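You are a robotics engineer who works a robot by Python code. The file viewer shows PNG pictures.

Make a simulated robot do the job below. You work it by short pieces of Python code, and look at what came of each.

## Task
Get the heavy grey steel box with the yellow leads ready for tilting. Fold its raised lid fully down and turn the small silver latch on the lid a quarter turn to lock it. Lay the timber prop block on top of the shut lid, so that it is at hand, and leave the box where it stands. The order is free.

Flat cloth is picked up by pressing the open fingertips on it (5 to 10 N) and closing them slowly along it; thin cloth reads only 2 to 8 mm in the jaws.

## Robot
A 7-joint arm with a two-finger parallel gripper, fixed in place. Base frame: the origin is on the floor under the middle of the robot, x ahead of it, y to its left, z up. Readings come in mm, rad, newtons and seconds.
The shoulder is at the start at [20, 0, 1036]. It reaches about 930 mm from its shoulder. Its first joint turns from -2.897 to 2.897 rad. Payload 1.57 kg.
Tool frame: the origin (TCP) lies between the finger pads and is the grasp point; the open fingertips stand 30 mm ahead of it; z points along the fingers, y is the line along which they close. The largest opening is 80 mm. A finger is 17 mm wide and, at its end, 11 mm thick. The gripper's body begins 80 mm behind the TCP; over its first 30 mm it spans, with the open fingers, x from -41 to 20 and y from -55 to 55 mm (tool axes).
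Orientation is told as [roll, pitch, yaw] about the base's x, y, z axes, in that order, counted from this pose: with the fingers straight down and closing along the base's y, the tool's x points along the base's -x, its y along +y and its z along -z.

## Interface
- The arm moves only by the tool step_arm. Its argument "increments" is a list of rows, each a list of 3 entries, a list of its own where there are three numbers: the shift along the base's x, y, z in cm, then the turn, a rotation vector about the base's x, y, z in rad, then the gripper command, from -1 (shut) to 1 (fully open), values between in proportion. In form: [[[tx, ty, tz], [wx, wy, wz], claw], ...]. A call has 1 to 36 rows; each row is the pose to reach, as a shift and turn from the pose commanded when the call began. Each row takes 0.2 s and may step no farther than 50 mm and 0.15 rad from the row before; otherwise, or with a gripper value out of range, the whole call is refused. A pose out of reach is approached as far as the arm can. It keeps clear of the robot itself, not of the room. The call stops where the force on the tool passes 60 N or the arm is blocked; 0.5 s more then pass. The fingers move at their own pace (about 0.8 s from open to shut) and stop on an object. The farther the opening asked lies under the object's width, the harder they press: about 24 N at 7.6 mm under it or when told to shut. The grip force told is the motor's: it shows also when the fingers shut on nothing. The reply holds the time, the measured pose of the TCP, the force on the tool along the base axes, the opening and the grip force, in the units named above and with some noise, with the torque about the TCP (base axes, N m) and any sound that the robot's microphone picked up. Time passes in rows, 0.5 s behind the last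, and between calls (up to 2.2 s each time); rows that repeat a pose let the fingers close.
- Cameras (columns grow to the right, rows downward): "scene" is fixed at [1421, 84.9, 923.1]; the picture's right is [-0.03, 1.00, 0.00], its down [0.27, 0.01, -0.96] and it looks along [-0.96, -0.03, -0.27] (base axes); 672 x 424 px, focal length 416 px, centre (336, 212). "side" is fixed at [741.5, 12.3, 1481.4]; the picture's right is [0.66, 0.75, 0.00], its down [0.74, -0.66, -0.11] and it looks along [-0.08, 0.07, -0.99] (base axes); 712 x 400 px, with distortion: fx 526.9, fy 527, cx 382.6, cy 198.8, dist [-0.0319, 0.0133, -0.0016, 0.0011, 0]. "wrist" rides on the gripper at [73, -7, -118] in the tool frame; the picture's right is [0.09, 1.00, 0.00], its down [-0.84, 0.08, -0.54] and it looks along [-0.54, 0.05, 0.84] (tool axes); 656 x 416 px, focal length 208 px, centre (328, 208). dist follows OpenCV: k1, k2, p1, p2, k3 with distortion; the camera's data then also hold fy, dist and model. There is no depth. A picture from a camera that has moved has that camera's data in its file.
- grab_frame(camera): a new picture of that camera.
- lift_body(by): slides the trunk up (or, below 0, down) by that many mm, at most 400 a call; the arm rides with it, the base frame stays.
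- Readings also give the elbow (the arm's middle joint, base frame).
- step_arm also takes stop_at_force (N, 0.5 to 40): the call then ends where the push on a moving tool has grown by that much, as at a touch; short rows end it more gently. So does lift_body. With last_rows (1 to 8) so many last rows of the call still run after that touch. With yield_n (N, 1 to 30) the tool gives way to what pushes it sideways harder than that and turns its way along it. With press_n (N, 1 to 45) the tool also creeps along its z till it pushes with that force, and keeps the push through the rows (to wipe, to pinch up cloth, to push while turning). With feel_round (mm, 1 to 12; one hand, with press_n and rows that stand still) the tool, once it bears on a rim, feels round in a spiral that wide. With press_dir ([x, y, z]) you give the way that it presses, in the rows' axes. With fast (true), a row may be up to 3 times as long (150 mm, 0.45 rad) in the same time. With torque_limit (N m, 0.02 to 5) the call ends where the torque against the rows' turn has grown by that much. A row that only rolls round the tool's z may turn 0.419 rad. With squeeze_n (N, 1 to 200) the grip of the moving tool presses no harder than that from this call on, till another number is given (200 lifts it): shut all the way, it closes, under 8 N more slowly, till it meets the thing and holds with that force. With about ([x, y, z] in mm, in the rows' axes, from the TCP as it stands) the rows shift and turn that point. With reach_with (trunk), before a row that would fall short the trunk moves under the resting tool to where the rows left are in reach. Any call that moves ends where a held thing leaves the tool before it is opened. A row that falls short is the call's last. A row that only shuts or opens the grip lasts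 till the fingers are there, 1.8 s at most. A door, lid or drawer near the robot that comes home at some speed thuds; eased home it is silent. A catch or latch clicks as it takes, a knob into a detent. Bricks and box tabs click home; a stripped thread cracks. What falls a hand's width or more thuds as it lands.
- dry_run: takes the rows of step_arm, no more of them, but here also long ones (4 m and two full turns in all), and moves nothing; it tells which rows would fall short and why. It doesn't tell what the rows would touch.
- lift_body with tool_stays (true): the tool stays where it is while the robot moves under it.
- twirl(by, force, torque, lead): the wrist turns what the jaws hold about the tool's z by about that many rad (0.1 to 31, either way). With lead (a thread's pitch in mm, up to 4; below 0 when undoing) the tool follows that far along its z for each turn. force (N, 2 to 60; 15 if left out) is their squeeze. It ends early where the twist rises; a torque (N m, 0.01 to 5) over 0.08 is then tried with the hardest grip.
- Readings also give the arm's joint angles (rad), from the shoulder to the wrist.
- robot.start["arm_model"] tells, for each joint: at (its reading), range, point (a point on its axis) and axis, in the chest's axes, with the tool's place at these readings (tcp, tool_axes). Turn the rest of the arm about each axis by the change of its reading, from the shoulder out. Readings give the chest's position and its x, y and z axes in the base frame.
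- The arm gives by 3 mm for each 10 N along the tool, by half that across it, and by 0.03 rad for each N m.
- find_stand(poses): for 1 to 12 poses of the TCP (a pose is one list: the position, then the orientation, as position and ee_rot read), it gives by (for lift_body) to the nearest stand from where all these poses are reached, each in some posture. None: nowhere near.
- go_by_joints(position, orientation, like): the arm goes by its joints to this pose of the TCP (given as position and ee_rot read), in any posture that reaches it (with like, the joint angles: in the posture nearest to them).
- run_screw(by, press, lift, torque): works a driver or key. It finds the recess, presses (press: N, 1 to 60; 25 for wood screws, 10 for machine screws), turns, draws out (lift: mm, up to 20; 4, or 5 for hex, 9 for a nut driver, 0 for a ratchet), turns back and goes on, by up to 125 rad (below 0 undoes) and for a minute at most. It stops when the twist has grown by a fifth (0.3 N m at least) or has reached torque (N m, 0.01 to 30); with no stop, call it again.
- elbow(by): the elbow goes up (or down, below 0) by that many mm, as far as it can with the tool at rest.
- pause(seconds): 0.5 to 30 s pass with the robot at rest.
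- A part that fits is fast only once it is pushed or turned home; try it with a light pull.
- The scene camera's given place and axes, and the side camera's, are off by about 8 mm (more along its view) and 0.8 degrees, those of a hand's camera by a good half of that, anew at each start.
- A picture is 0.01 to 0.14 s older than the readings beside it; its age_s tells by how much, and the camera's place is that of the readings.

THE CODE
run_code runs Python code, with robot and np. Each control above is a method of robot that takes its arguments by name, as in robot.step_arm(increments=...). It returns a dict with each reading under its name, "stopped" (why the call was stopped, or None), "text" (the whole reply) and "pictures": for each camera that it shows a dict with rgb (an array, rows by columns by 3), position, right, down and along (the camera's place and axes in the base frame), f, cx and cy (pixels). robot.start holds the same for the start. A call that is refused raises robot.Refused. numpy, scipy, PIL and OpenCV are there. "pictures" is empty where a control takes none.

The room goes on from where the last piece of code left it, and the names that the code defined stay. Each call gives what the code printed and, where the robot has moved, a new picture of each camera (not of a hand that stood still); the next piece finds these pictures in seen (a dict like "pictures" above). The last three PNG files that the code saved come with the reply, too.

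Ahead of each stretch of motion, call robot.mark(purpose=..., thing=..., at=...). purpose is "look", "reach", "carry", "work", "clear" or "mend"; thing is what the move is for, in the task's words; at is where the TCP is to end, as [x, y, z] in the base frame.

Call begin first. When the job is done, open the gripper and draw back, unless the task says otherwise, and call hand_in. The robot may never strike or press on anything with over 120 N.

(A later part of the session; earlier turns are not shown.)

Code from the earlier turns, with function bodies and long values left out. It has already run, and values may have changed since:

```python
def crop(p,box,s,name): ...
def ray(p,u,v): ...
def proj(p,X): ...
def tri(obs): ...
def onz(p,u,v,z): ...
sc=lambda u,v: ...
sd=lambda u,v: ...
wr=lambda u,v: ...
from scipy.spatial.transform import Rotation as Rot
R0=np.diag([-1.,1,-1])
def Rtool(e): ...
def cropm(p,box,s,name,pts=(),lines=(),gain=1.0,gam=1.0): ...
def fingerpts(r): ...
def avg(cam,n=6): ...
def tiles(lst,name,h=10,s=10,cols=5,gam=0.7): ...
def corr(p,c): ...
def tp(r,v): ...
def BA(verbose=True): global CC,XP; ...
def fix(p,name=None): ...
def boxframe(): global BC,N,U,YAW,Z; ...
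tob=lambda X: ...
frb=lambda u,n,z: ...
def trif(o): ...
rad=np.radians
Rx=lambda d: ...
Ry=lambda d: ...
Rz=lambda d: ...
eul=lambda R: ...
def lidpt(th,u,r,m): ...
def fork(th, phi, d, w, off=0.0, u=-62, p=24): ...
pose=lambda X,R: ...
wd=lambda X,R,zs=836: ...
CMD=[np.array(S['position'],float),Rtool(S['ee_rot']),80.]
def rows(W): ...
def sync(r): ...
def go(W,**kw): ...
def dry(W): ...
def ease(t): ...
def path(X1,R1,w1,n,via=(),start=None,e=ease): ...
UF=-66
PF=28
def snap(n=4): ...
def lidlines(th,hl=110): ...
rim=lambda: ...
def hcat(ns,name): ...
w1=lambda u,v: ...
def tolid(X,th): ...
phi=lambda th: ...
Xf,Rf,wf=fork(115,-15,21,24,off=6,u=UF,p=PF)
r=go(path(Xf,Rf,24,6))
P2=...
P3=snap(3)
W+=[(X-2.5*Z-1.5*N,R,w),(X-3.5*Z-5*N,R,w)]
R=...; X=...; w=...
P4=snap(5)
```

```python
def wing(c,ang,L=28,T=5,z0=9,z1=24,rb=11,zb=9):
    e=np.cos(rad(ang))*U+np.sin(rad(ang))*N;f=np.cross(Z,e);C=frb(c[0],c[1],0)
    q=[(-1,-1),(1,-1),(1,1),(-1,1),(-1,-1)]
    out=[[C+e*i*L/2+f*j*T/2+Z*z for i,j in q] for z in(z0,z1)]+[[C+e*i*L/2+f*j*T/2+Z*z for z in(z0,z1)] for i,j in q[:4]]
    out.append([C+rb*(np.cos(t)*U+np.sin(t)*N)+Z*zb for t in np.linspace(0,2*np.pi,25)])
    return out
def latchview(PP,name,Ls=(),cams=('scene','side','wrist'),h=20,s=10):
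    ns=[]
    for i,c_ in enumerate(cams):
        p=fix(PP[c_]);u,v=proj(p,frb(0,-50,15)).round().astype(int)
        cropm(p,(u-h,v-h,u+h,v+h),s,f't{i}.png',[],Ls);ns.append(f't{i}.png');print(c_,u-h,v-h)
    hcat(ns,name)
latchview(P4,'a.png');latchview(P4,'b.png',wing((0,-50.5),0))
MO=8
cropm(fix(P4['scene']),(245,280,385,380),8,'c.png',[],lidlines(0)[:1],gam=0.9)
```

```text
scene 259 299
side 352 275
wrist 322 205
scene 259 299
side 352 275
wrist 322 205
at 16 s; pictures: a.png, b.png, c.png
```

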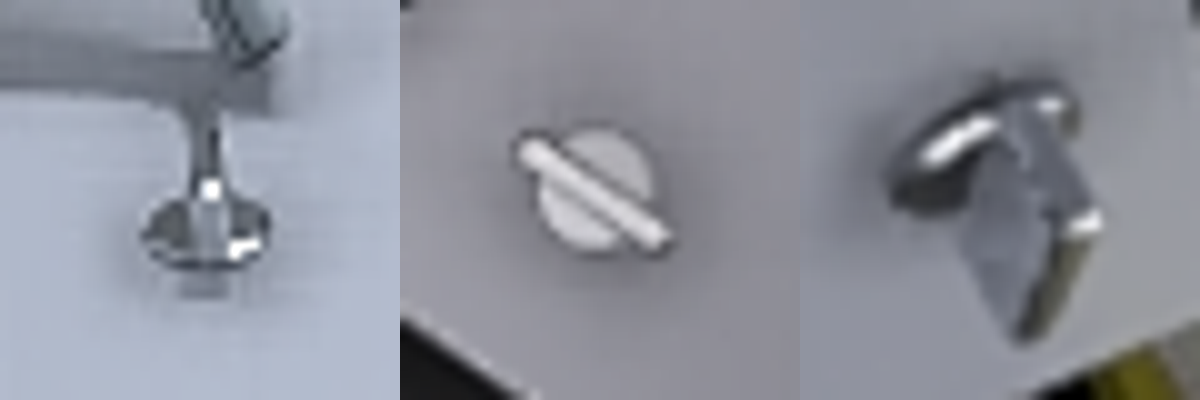

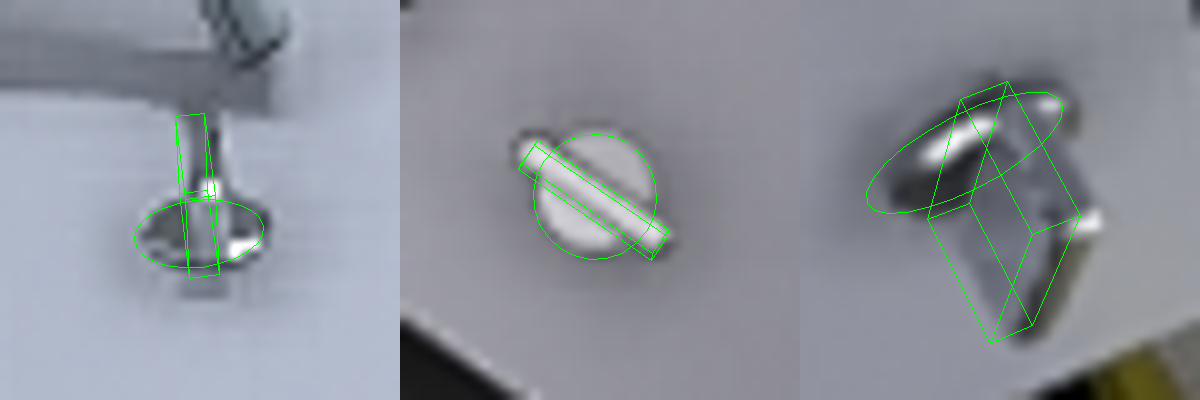

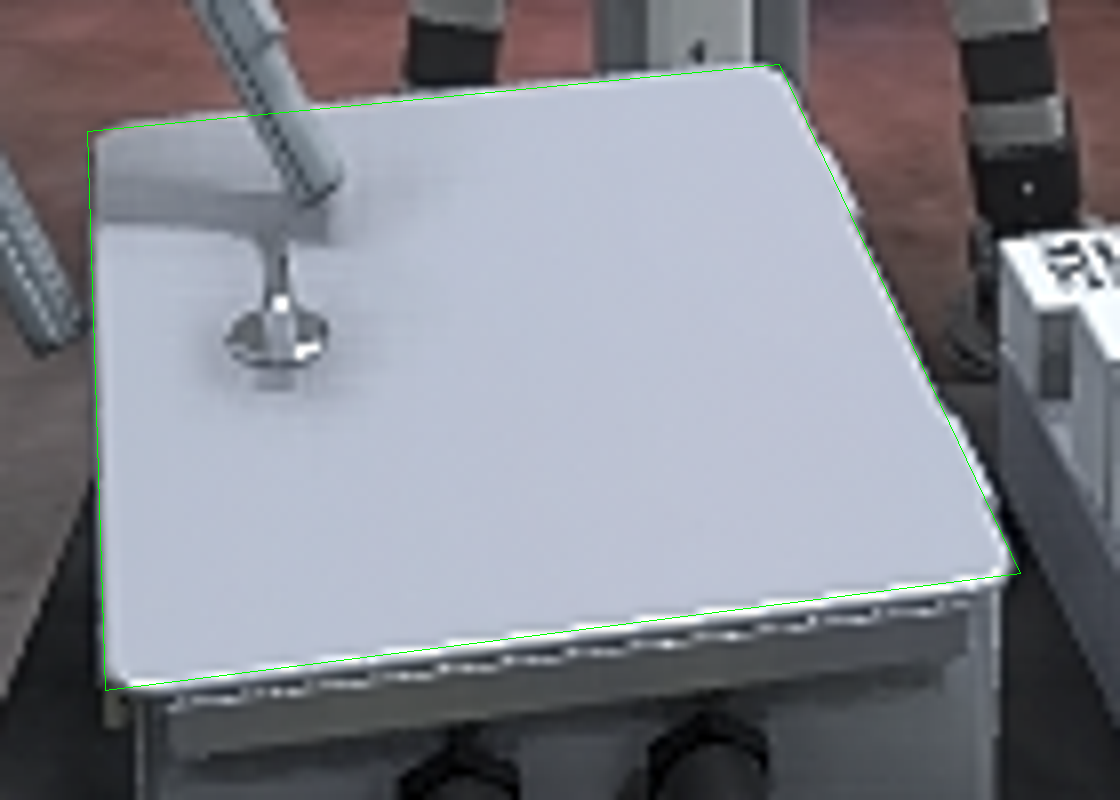

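```python
LC=frb(-0.3,-49.2,0)
def latch(turn,a,b,w,back=0,ztip=14.5):
    # turn: degrees about +z ; a: lean in the wing's plane ; b: lean across it
    R=Rz(np.degrees(YAW)+turn)@Rx(b)@Ry(-a)@R0; z=R[:,2]
    G=LC+Z*19.5                       # finger axis passes through here
    tip=G+z*(19.5-ztip)/(-z[2])
    return tip-z*(30+back),R,w
for a_ in(15,20,25,30,35):
    print(a_,[(b_,[int(wd(*latch(t,a_,b_,20)[:2])) for t in(0,-90,-96)]) for b_ in(10,12,14,16)])
for a_,b_ in((22,12),(22,14),(22,16)):
    W=[latch(0,a_,b_,26,back=30)]+[latch(t,a_,b_,26) for t in(0,-20,-40,-60,-80,-90,-95,-100)]
    print(a_,b_);dry(W)
```

```text
15 [(10, [714, 701, 707]), (12, [717, 694, 699]), (14, [721, 686, 691]), (16, [724, 678, 683])]
20 [(10, [695, 698, 706]), (12, [698, 691, 699]), (14, [702, 683, 691]), (16, [705, 676, 683])]
25 [(10, [677, 697, 707]), (12, [680, 689, 699]), (14, [684, 682, 692]), (16, [687, 675, 685])]
30 [(10, [660, 696, 708]), (12, [663, 689, 701]), (14, [667, 682, 694]), (16, [670, 675, 687])]
35 [(10, [644, 697, 711]), (12, [647, 690, 704]), (14, [651, 684, 698]), (16, [654, 677, 691])]
22 12
every row is in reach
22 14
every row is in reach
22 16
every row is in reach
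at 16 s; pictures: scene, wrist, side
```

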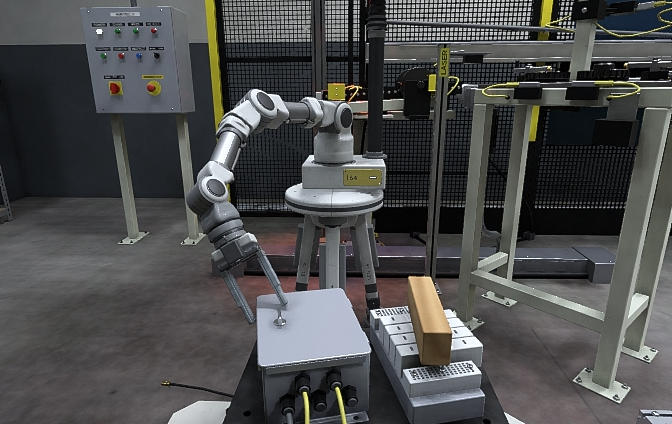

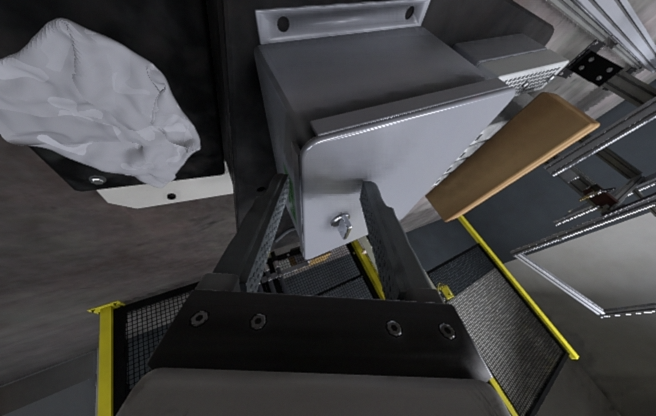

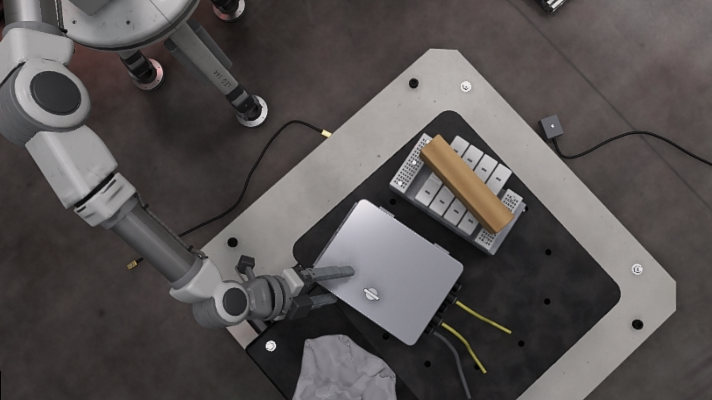

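```python
LA,LB=25,14
Xp,Rp,_=latch(0,LA,LB,19,back=17,ztip=16)
W=path(Xp,Rp,19,10,via=[CMD[0]+38*Z-22*N,Xp+10*Z-12*U-10*N])
W=[(X,R,float(np.interp(i,[0,3,8],[56,56,19]))) for i,(X,R,w) in enumerate(W)]
for X,R,w in W: print(tob(X+R@[8,-w/2,30]).round(1),tob(X+R@[8,w/2,30]).round(1),w,int(wd(X,R)))
dry(W)
```

```text
[-58.9 -91.2 -18.9] [-58.9 -41.1   6.2] 56.0 664
[-58.1 -95.3 -10.8] [-58.  -44.9  13.4] 56.0 664
[-55.  -98.7  -0.5] [-54.9 -47.6  22.4] 56.0 665
[-48.9 -99.    9.4] [-48.9 -47.2  30.8] 56.0 666
[-40.6 -92.4  18.5] [-40.5 -46.9  35.5] 48.6 668
[-31.4 -83.7  24.2] [-31.3 -44.6  37.3] 41.2 671
[-23.2 -74.7  26.6] [-23.2 -42.4  36.4] 33.8 674
[-17.3 -67.   26.8] [-17.3 -41.6  33.8] 26.4 675
[-14.1 -61.1  26.2] [-14.1 -42.7  30.9] 19.0 676
[-13.1 -60.5  25.4] [-13.1 -42.   30. ] 19.0 677
every row is in reach
at 16 s; pictures: scene, wrist, side
```

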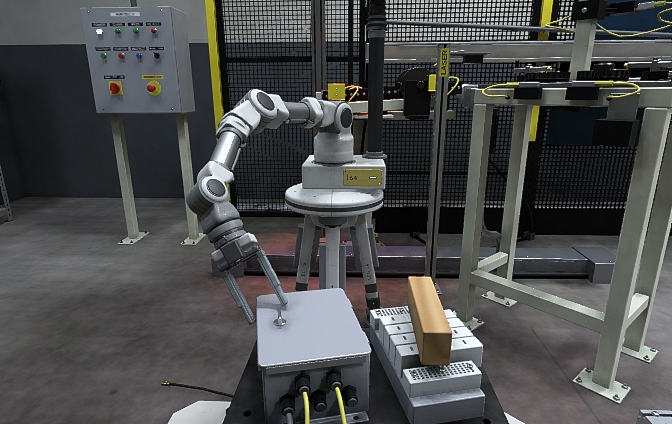

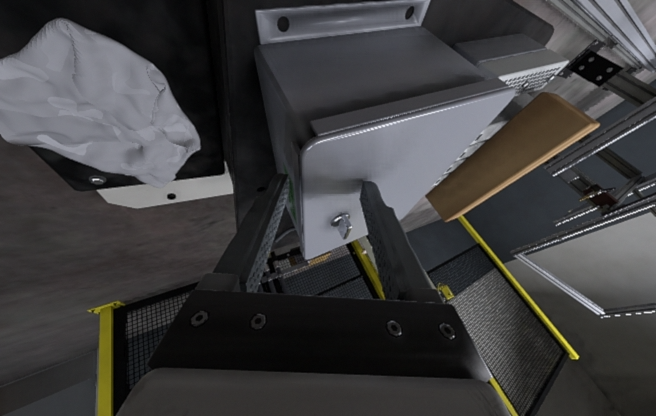

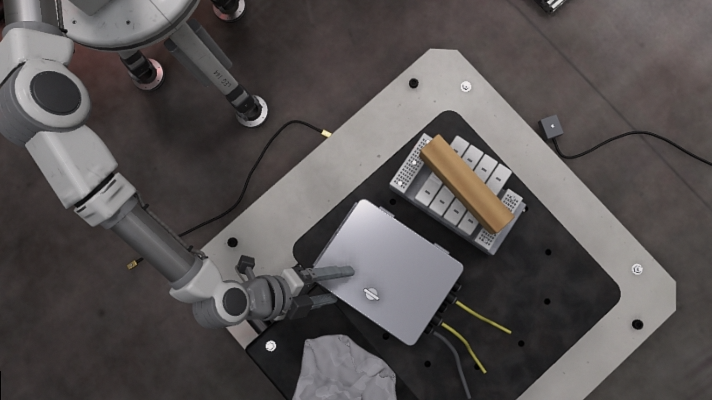

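```python
Xg,Rg,_=latch(0,LA,LB,19,ztip=16)
robot.mark(purpose='reach',thing='small silver latch on the lid',at=[float(v) for v in Xg])
r5=go(W)
P5=snap(4)
WG=lambda ang=0:wing((-0.3,-49.2),ang,31,5.5,9,25,10.5,9)
latchview(P5,'a.png',h=33,s=6);latchview(P5,'b.png',WG(),h=33,s=6)
```

```text
time: 18.8
position: [760.4, -68.1, 584.0]
ee_rot: [0.272, -0.418, 0.134]
ft_force: [0.3, 0.1, 0.3]
moment: [0.03, 0.01, -0.03]
opening: 19.5
grasp_force: 0.1
joint angles: [0.374, 1.335, 0.49, 0.733, -0.073, 0.836, -0.461]
elbow: [357.4, -114.4, 889.6]
joints allow a turn about the tool's z of: [3.84, -2.793]
trunk travel left (down, up): [-16.0, 464.0]
chest position: [-0.4, 0.1, 835.9]
chest axes: [[1.0, 0.0, 0.0], [0.0, 1.0, 0.0], [0.0, 0.0, 1.0]]
err [-0.586 -0.436  0.186] [0.003 0.005 0.003] stopped None
scene 246 286
side 339 262
wrist 293 144
scene 246 286
side 339 262
wrist 293 144
at 19 s; pictures: scene, wrist, side, a.png, b.png
```

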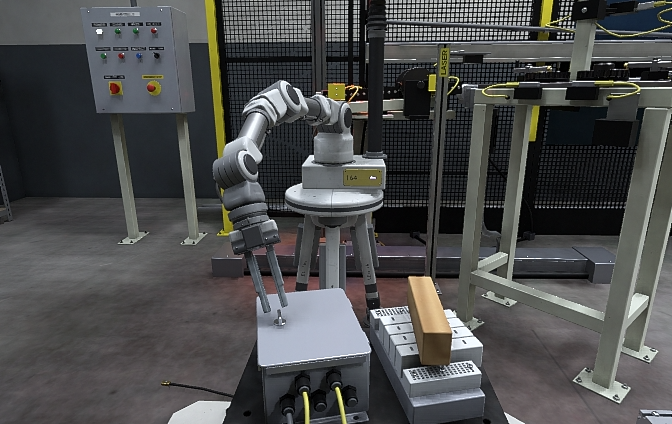

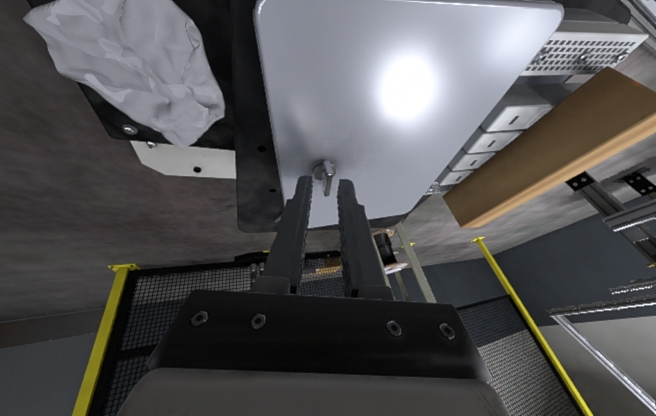

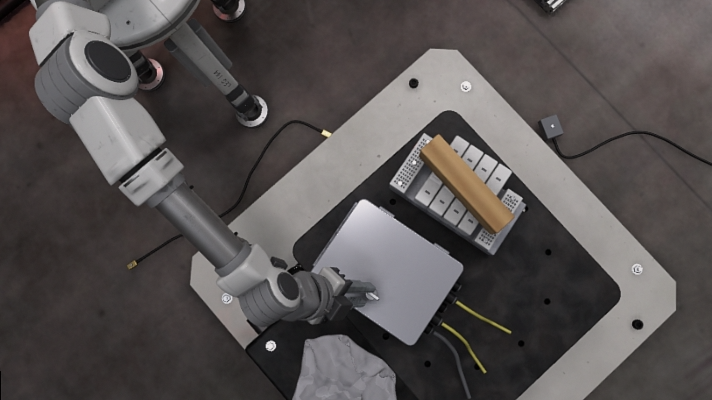

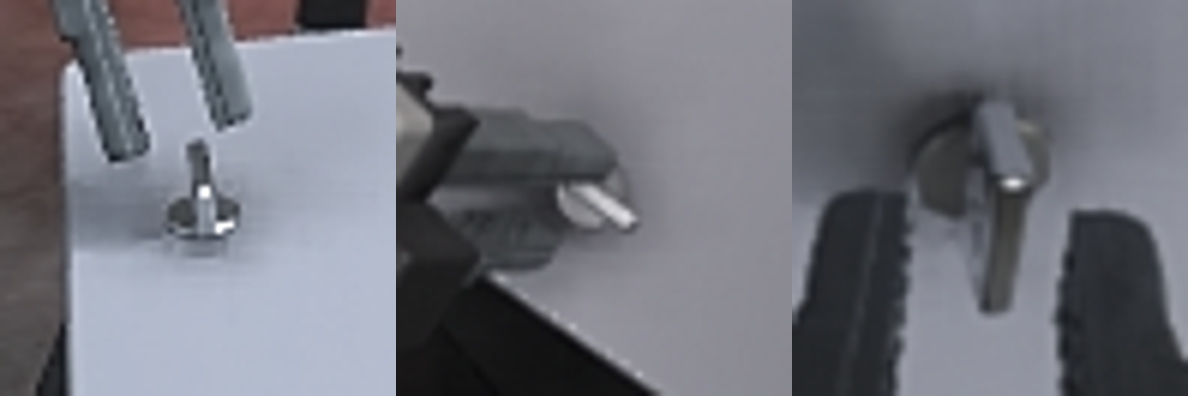

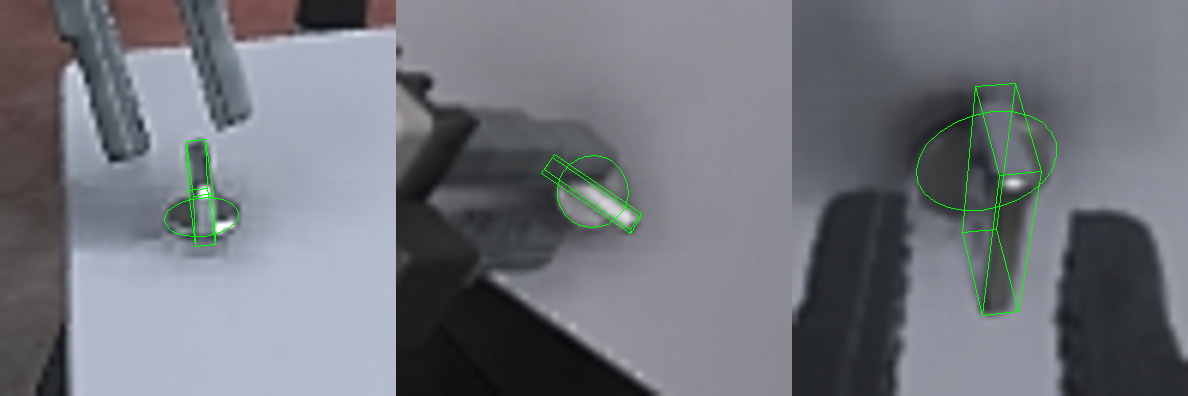

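```python
LC=frb(0,-49.7,0)
Xg,Rg,_=latch(0,LA,LB,19,ztip=15.5)
robot.mark(purpose='reach',thing='small silver latch on the lid',at=[float(v) for v in Xg])
r6=go(path(Xg,Rg,19,4)+[(Xg,Rg,0)],squeeze_n=20,stop_at_force=15)
P6=snap(3)
latchview(P6,'a.png',h=33,s=6)
```

```text
time: 21.1
position: [767.7, -60.7, 571.3]
ee_rot: [0.27, -0.426, 0.135]
ft_force: [-2.1, 3.8, 4.5]
moment: [-0.07, 0.02, -0.11]
opening: 8.6
grasp_force: 17.3
joint angles: [0.349, 1.382, 0.49, 0.674, -0.073, 0.84, -0.468]
elbow: [362.9, -107.4, 875.0]
joints allow a turn about the tool's z of: [3.665, -2.793]
trunk travel left (down, up): [-16.0, 464.0]
chest position: [-0.6, 0.2, 835.9]
chest axes: [[1.0, 0.0, 0.0004], [0.0, 1.0, -0.0001], [-0.0004, 0.0001, 1.0]]
err [0.034 1.837 2.936] [ 0.002 -0.003  0.003] stopped None
scene 246 286
side 339 262
wrist 289 149
at 21 s; pictures: scene, wrist, side, a.png
```

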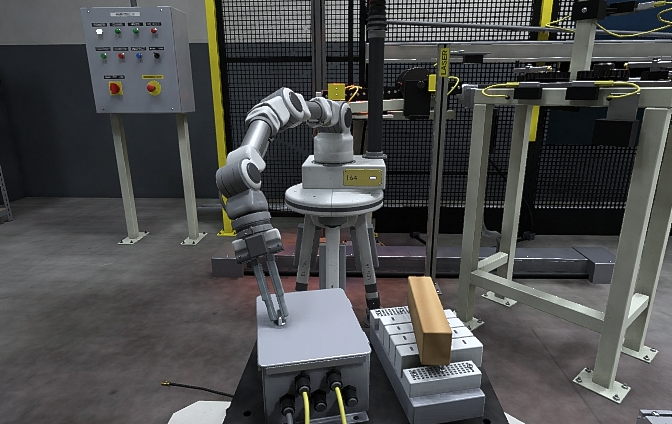

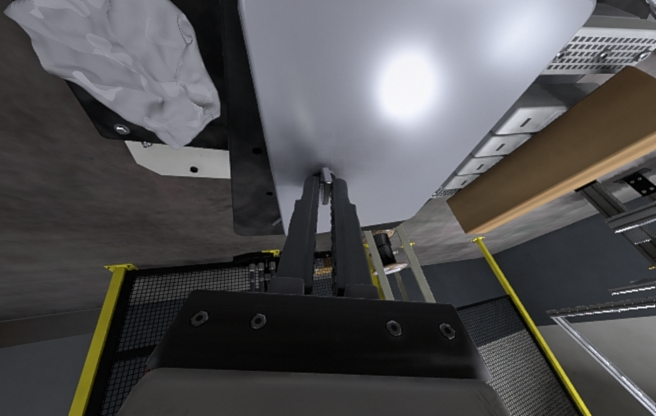

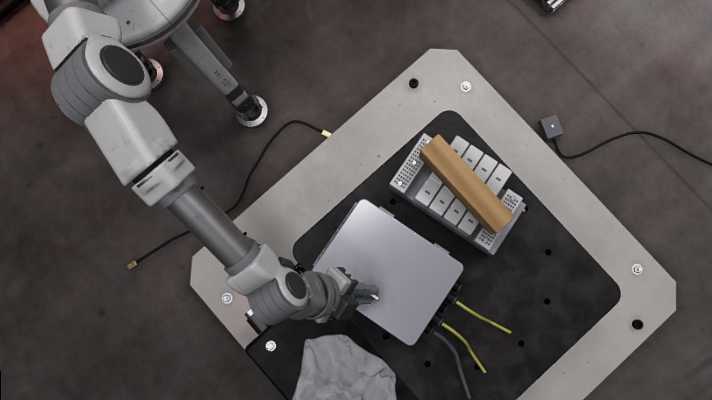

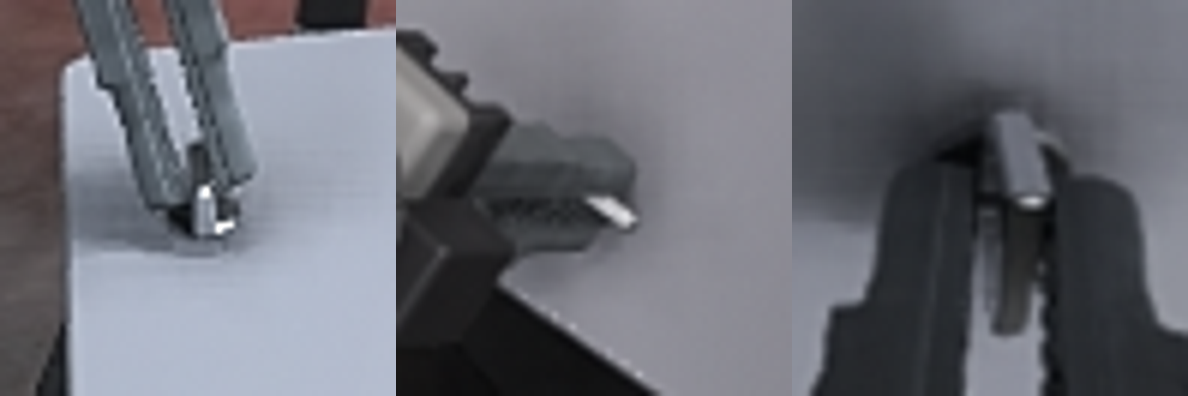

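```python
W=[]
for i in range(1,19):
    s=ease(i/18); t=-91*s
    X,R,w=latch(t,LA,LB,0,ztip=15.5); k=min(1,i/3)
    W.append((X+k*(Rz(t)@(0.8*N)+0.3*N+1.3*Z),R,0))
dry(W)
robot.mark(purpose='work',thing='turn the small silver latch a quarter turn',at=[float(v) for v in W[-1][0]])
r7=go(W,torque_limit=0.7)
P7=snap(4)
WG=lambda ang=0:wing((0,-49.5),ang,31,5.5,9,25,10.5,9)
latchview(P7,'a.png',h=33,s=6);latchview(P7,'b.png',WG(-90),h=33,s=6)
```

```text
every row is in reach
time: 25.1
position: [770.2, -43.1, 570.1]
ee_rot: [0.259, -0.421, -1.447]
ft_force: [-3.8, 3.4, 2.7]
moment: [0.03, 0.28, 0.25]
opening: 8.5
grasp_force: 18.4
joint angles: [-0.215, 1.396, -0.534, 0.651, 0.136, 0.864, 1.499]
elbow: [374.0, 58.8, 870.4]
joints allow a turn about the tool's z of: [1.571, -4.887]
trunk travel left (down, up): [-16.0, 464.0]
chest position: [-0.6, 0.2, 835.9]
chest axes: [[1.0, 0.0, 0.0003], [0.0, 1.0, -0.0001], [-0.0003, 0.0001, 1.0]]
err [0.613 1.722 0.436] [0.    0.009 0.004] stopped None
scene 246 286
side 339 262
wrist 291 151
scene 246 286
side 339 262
wrist 291 151
at 25 s; pictures: scene, wrist, side, a.png, b.png
```

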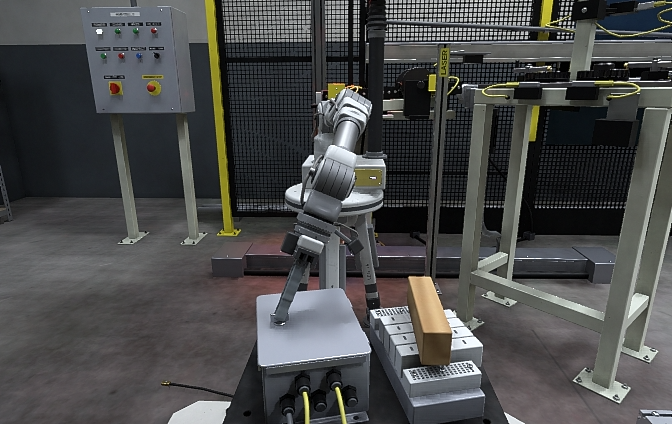

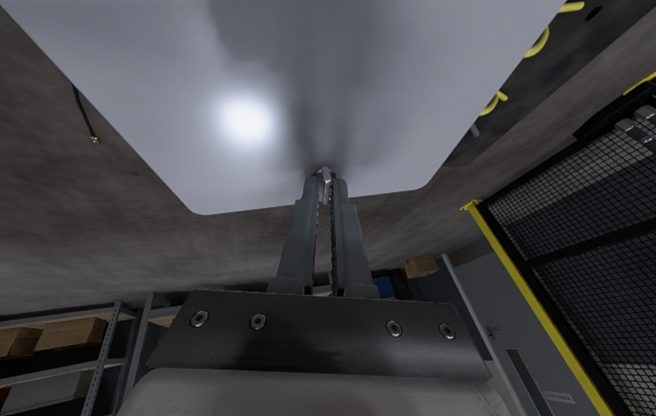

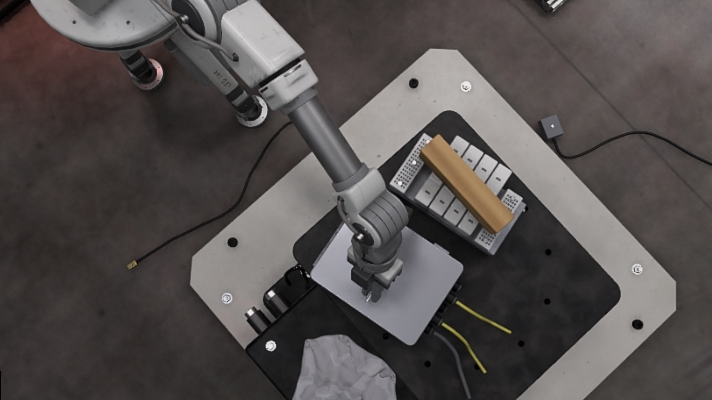

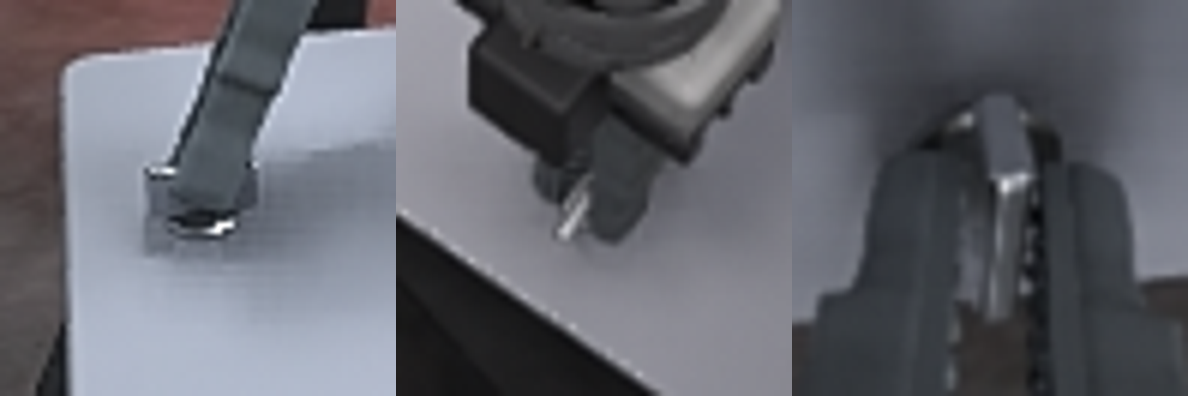

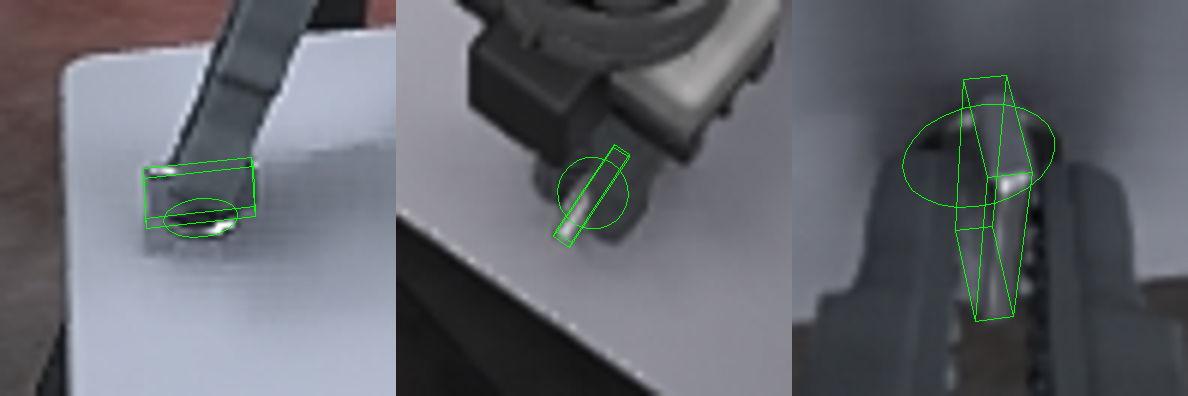

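```python
X7,R7,_=CMD[0].copy(),CMD[1].copy(),0
robot.mark(purpose='work',thing='try the locked latch with a light pull',at=[float(v) for v in X7+8*Z])
r8=go([(X7+k*Z,R7,0) for k in(2,4,6,8,8,8)],stop_at_force=13)
print(np.array(r8['position'])-r7['position'])
P8=snap(4)
for i,PP in enumerate((P7,P8)): cropm(fix(PP['scene']),(245,290,315,380),8,f't{i}.png',[],lidlines(0)[:1])
hcat(['t0.png','t1.png'],'a.png')
```

```text
time: 26.6
position: [769.3, -45.9, 576.4]
ee_rot: [0.26, -0.423, -1.449]
ft_force: [-2.8, 2.2, 0.9]
mean force: [-2.79, 1.44, -0.08]
moment: [-0.06, 0.19, 0.23]
opening: 7.1
grasp_force: 20.4
joint angles: [-0.216, 1.382, -0.534, 0.663, 0.134, 0.862, 1.496]
elbow: [376.7, 59.6, 873.8]
joints allow a turn about the tool's z of: [1.571, -4.887]
trunk travel left (down, up): [-16.0, 464.0]
chest position: [-0.5, 0.1, 835.9]
chest axes: [[1.0, 0.0, 0.0001], [0.0, 1.0, -0.0001], [-0.0001, 0.0001, 1.0]]
err [-0.287 -1.078 -1.264] [-0.001  0.008  0.003] stopped None
[-0.9 -2.8  6.3]
at 27 s; pictures: scene, wrist, side, a.png
```

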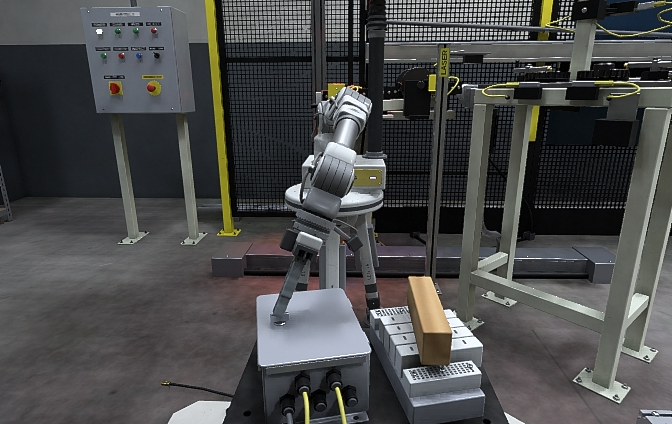

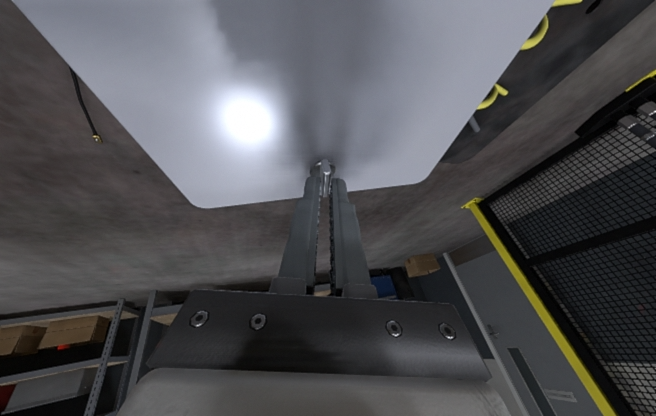

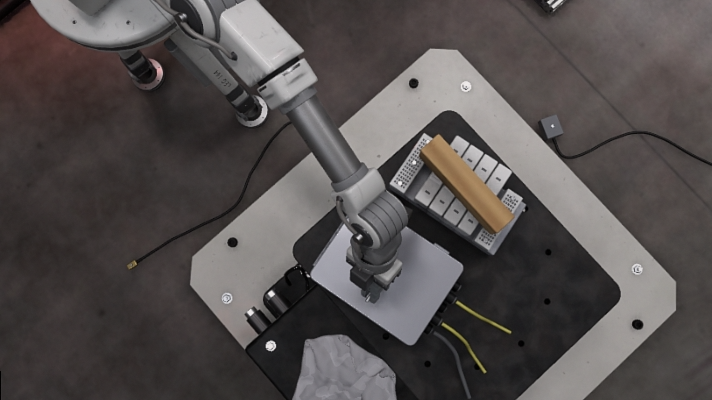

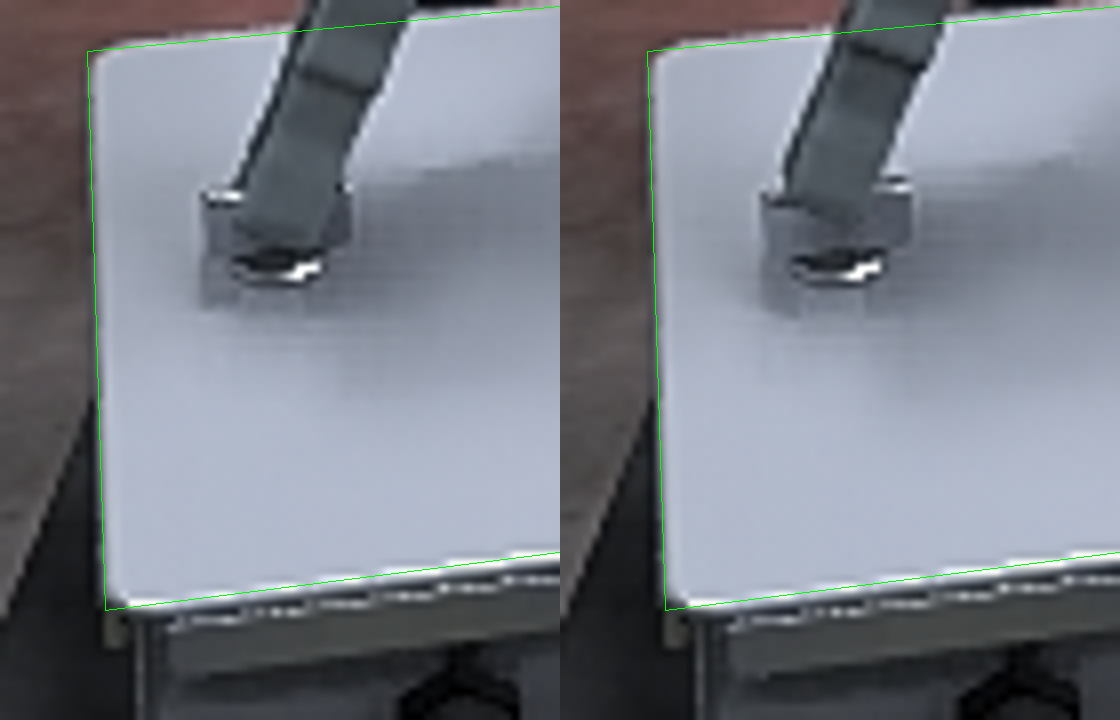

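```python
def blocklines(c,yaw,L=196.5,Wd=41.5,H=56.5):
    e=Rz(yaw)@[1,0,0];f=np.cross(Z,e);c=np.array(c,float);q=[(-1,-1),(1,-1),(1,1),(-1,1),(-1,-1)]
    return [[c+e*i*L/2+f*j*Wd/2+Z*z for i,j in q] for z in(0,-H)]+[[c+e*i*L/2+f*j*Wd/2+Z*z for z in(0,-H)] for i,j in q[:4]]
BL=blocklines((744.3,201.8,562.6),0)
cropm(fix(P8['side']),(380,120,540,260),4,'t0.png',[],BL);cropm(fix(P8['scene']),(360,260,500,400),4,'t1.png',[],BL);hcat(['t0.png','t1.png'],'a.png')
cropm(fix(P2['wrist']),(360,40,540,210),4,'b.png',[],BL)
RB=Ry(-28)@R0; XB=np.array([741,201.8,549.]); preB=XB-62*RB[:,2]
X0,Ra,_=CMD
W=[(X0,Ra,22.)]+path(preB,RB,66,17,via=[X0+55*Z+[-12,10,0],preB+[0,-70,28]],start=(X0,Ra,22.))
for X,R,w in W: print((X+R@[8,-w/2-11,30]).round(),(X+R@[8,w/2+11,30]).round(),round(w),int(wd(X,R)))
print(max(Rot.from_matrix(W[i+1][1]@W[i][1].T).magnitude() for i in range(len(W)-1)))
dry(W)
```

```text
[757. -53. 543.] [799. -44. 553.] 22 683
[757. -53. 544.] [799. -43. 555.] 22 682
[755. -53. 549.] [798. -40. 559.] 24 678
[753. -50. 555.] [796. -35. 566.] 26 672
[749. -45. 562.] [794. -25. 573.] 28 664
[744. -36. 570.] [790. -10. 581.] 31 655
[739. -22. 577.] [784.  10. 587.] 35 645
[733.  -4. 582.] [777.  35. 592.] 38 635
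[727.  17. 586.] [769.  65. 595.] 42 627
[722.  41. 588.] [760.  96. 597.] 46 620
[718.  65. 589.] [751. 128. 596.] 50 615
[715.  88. 588.] [743. 158. 593.] 53 613
[714. 109. 585.] [736. 185. 589.] 57 613
[714. 127. 582.] [729. 207. 585.] 60 614
[715. 141. 579.] [725. 224. 581.] 62 616
[717. 150. 576.] [721. 236. 577.] 64 618
[718. 156. 574.] [720. 243. 574.] 66 620
[719. 158. 573.] [719. 246. 573.] 66 620
0.11952427411415689
every row is in reach
at 27 s; pictures: scene, wrist, side, a.png, b.png
```

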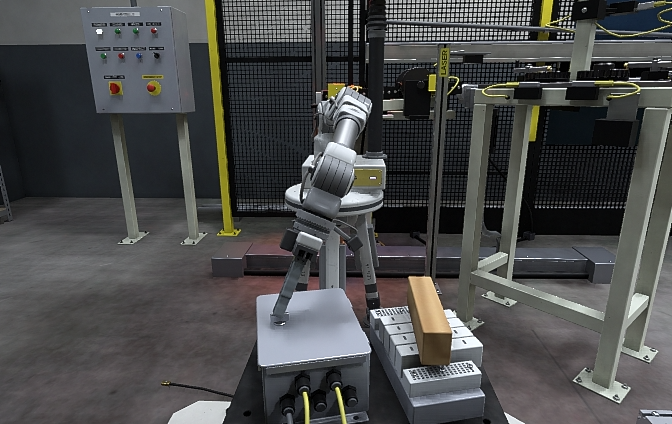

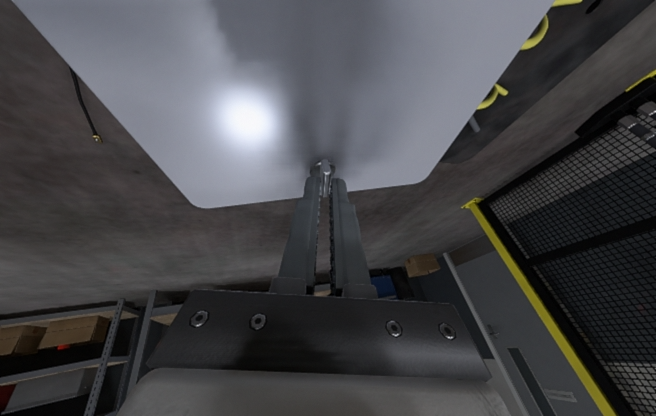

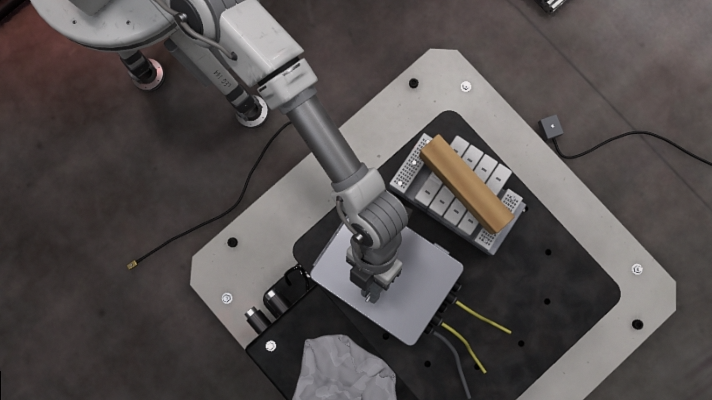

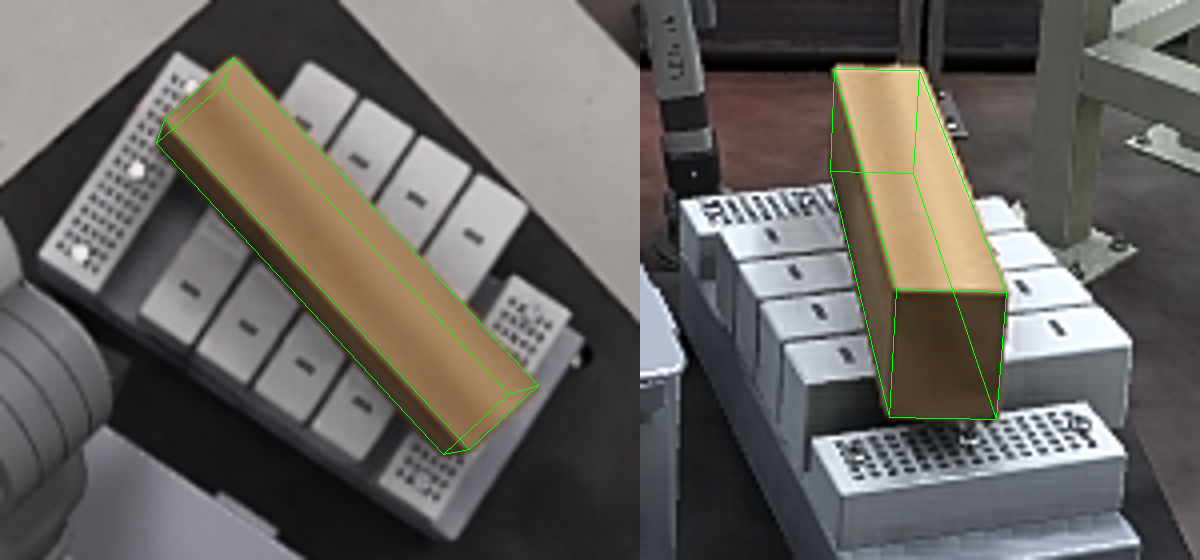

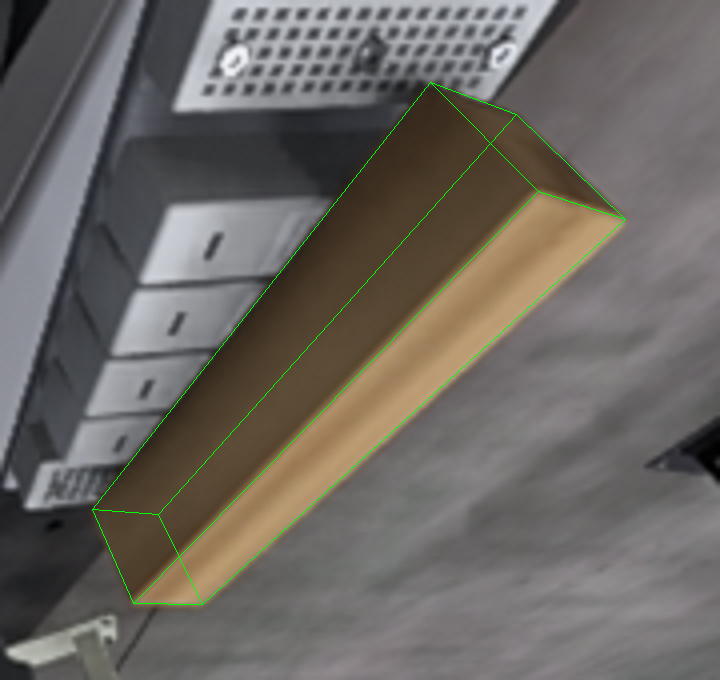

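```python
robot.mark(purpose='clear',thing='small silver latch on the lid',at=[float(v) for v in X0])
r=go(W[:1])
robot.mark(purpose='reach',thing='timber prop block',at=[float(v) for v in XB])
r9=go(W[1:])
P9=snap(5)
latchview(P9,'t5.png',cams=('scene','side'),h=15,s=10);latchview(P9,'t6.png',WG(-90),cams=('scene','side'),h=15,s=10);hcat(['t5.png','t6.png'],'a.png')
cropm(fix(P9['wrist']),(130,0,470,300),3,'b.png',[],BL+WG(-90))
```

```text
time: 27.2
position: [769.8, -46.1, 577.2]
ee_rot: [0.268, -0.424, -1.452]
ft_force: [-0.3, -0.6, 0.5]
mean force: [-1.51, 0.15, 0.75]
moment: [0.01, -0.01, 0.02]
opening: 21.8
grasp_force: 0.1
joint angles: [-0.218, 1.379, -0.536, 0.675, 0.134, 0.846, 1.497]
elbow: [375.7, 58.9, 876.0]
joints allow a turn about the tool's z of: [1.571, -4.887]
trunk travel left (down, up): [-16.0, 464.0]
chest position: [-0.4, 0.1, 835.9]
chest axes: [[1.0, 0.0, 0.0], [0.0, 1.0, 0.0], [0.0, 0.0, 1.0]]
err [ 0.213 -1.278 -0.464] [-0.002  0.     0.003] stopped None
time: 31.0
position: [713.2, 202.6, 602.2]
ee_rot: [-0.001, -0.487, 0.0]
ft_force: [-0.4, 0.5, -0.2]
moment: [-0.01, 0.0, 0.02]
opening: 64.1
grasp_force: 0.0
joint angles: [-0.389, 1.065, -0.108, 1.168, -0.157, 0.457, 0.483]
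elbow: [328.7, 123.8, 980.7]
joints allow a turn about the tool's z of: [3.142, -4.014]
trunk travel left (down, up): [-16.0, 464.0]
chest position: [-0.4, 0.1, 835.9]
chest axes: [[1.0, 0.0, 0.0], [0.0, 1.0, 0.0], [0.0, 0.0, 1.0]]
err [ 1.307  0.8   -1.543] [-0.001  0.002 -0.   ] stopped None
scene 264 304
side 357 280
scene 264 304
side 357 280
at 31 s; pictures: scene, wrist, side, a.png, b.png
```

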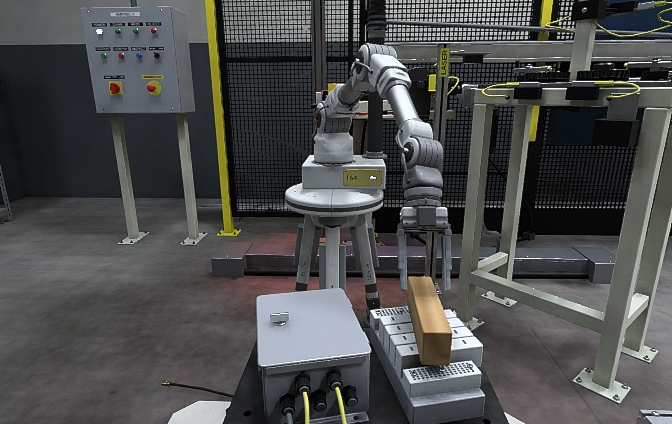

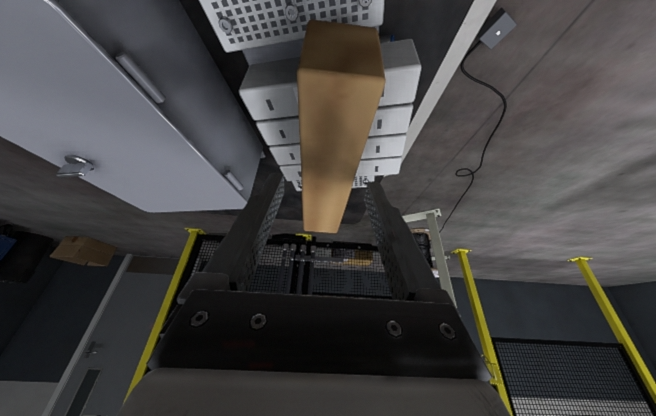

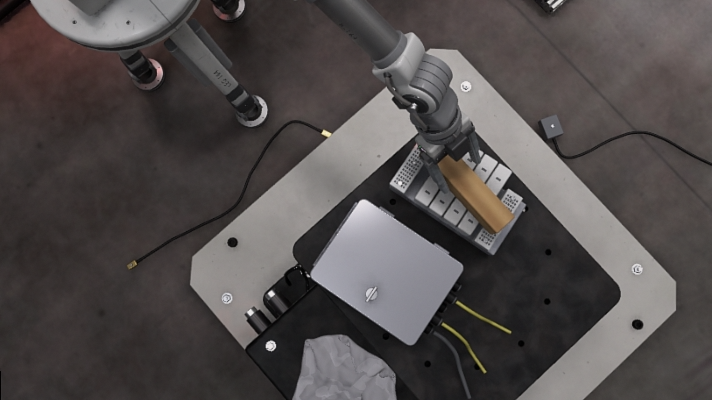

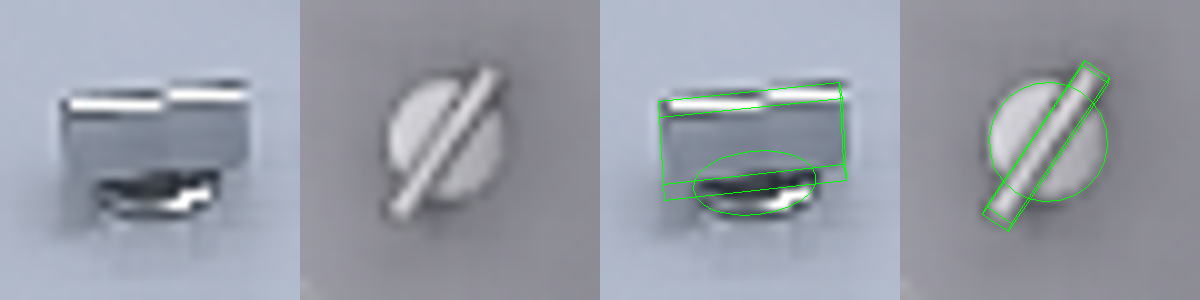

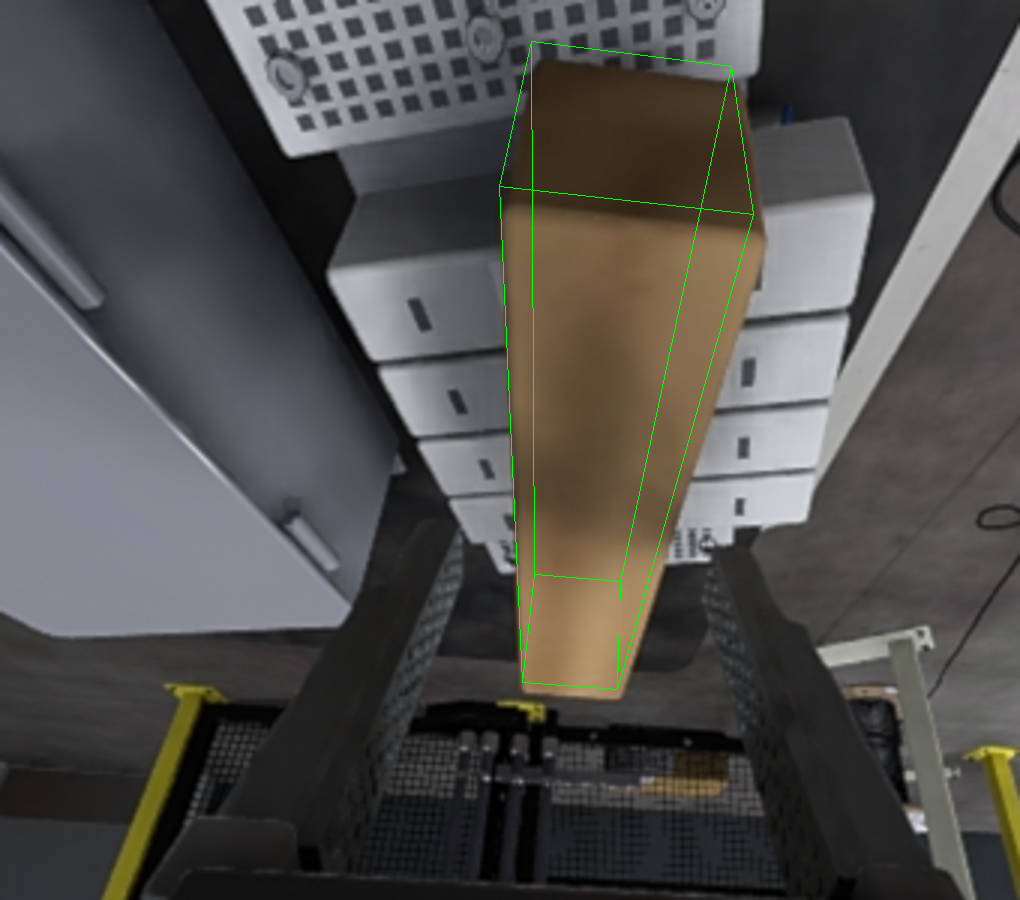

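```python
XB=np.array([742,202.,551.])
robot.mark(purpose='reach',thing='timber prop block',at=[float(v) for v in XB])
r10=go(path(XB,RB,64,6)+[(XB,RB,0)],squeeze_n=45)
```

```text
time: 33.6
position: [743.0, 202.1, 550.6]
ee_rot: [0.001, -0.487, -0.002]
ft_force: [1.3, 0.1, -0.1]
moment: [0.07, -0.05, -0.01]
opening: 44.8
grasp_force: 24.8
joint angles: [-0.358, 1.253, -0.093, 0.935, -0.15, 0.499, 0.464]
elbow: [348.0, 118.9, 912.9]
joints allow a turn about the tool's z of: [3.142, -3.84]
trunk travel left (down, up): [-16.0, 464.0]
chest position: [-0.4, 0.1, 835.9]
chest axes: [[1.0, 0.0, 0.0], [0.0, 1.0, 0.0], [0.0, 0.0, 1.0]]
err [ 1.   0.1 -0.4] [ 0.001  0.002 -0.002] stopped None
at 34 s; pictures: scene, wrist, side
```

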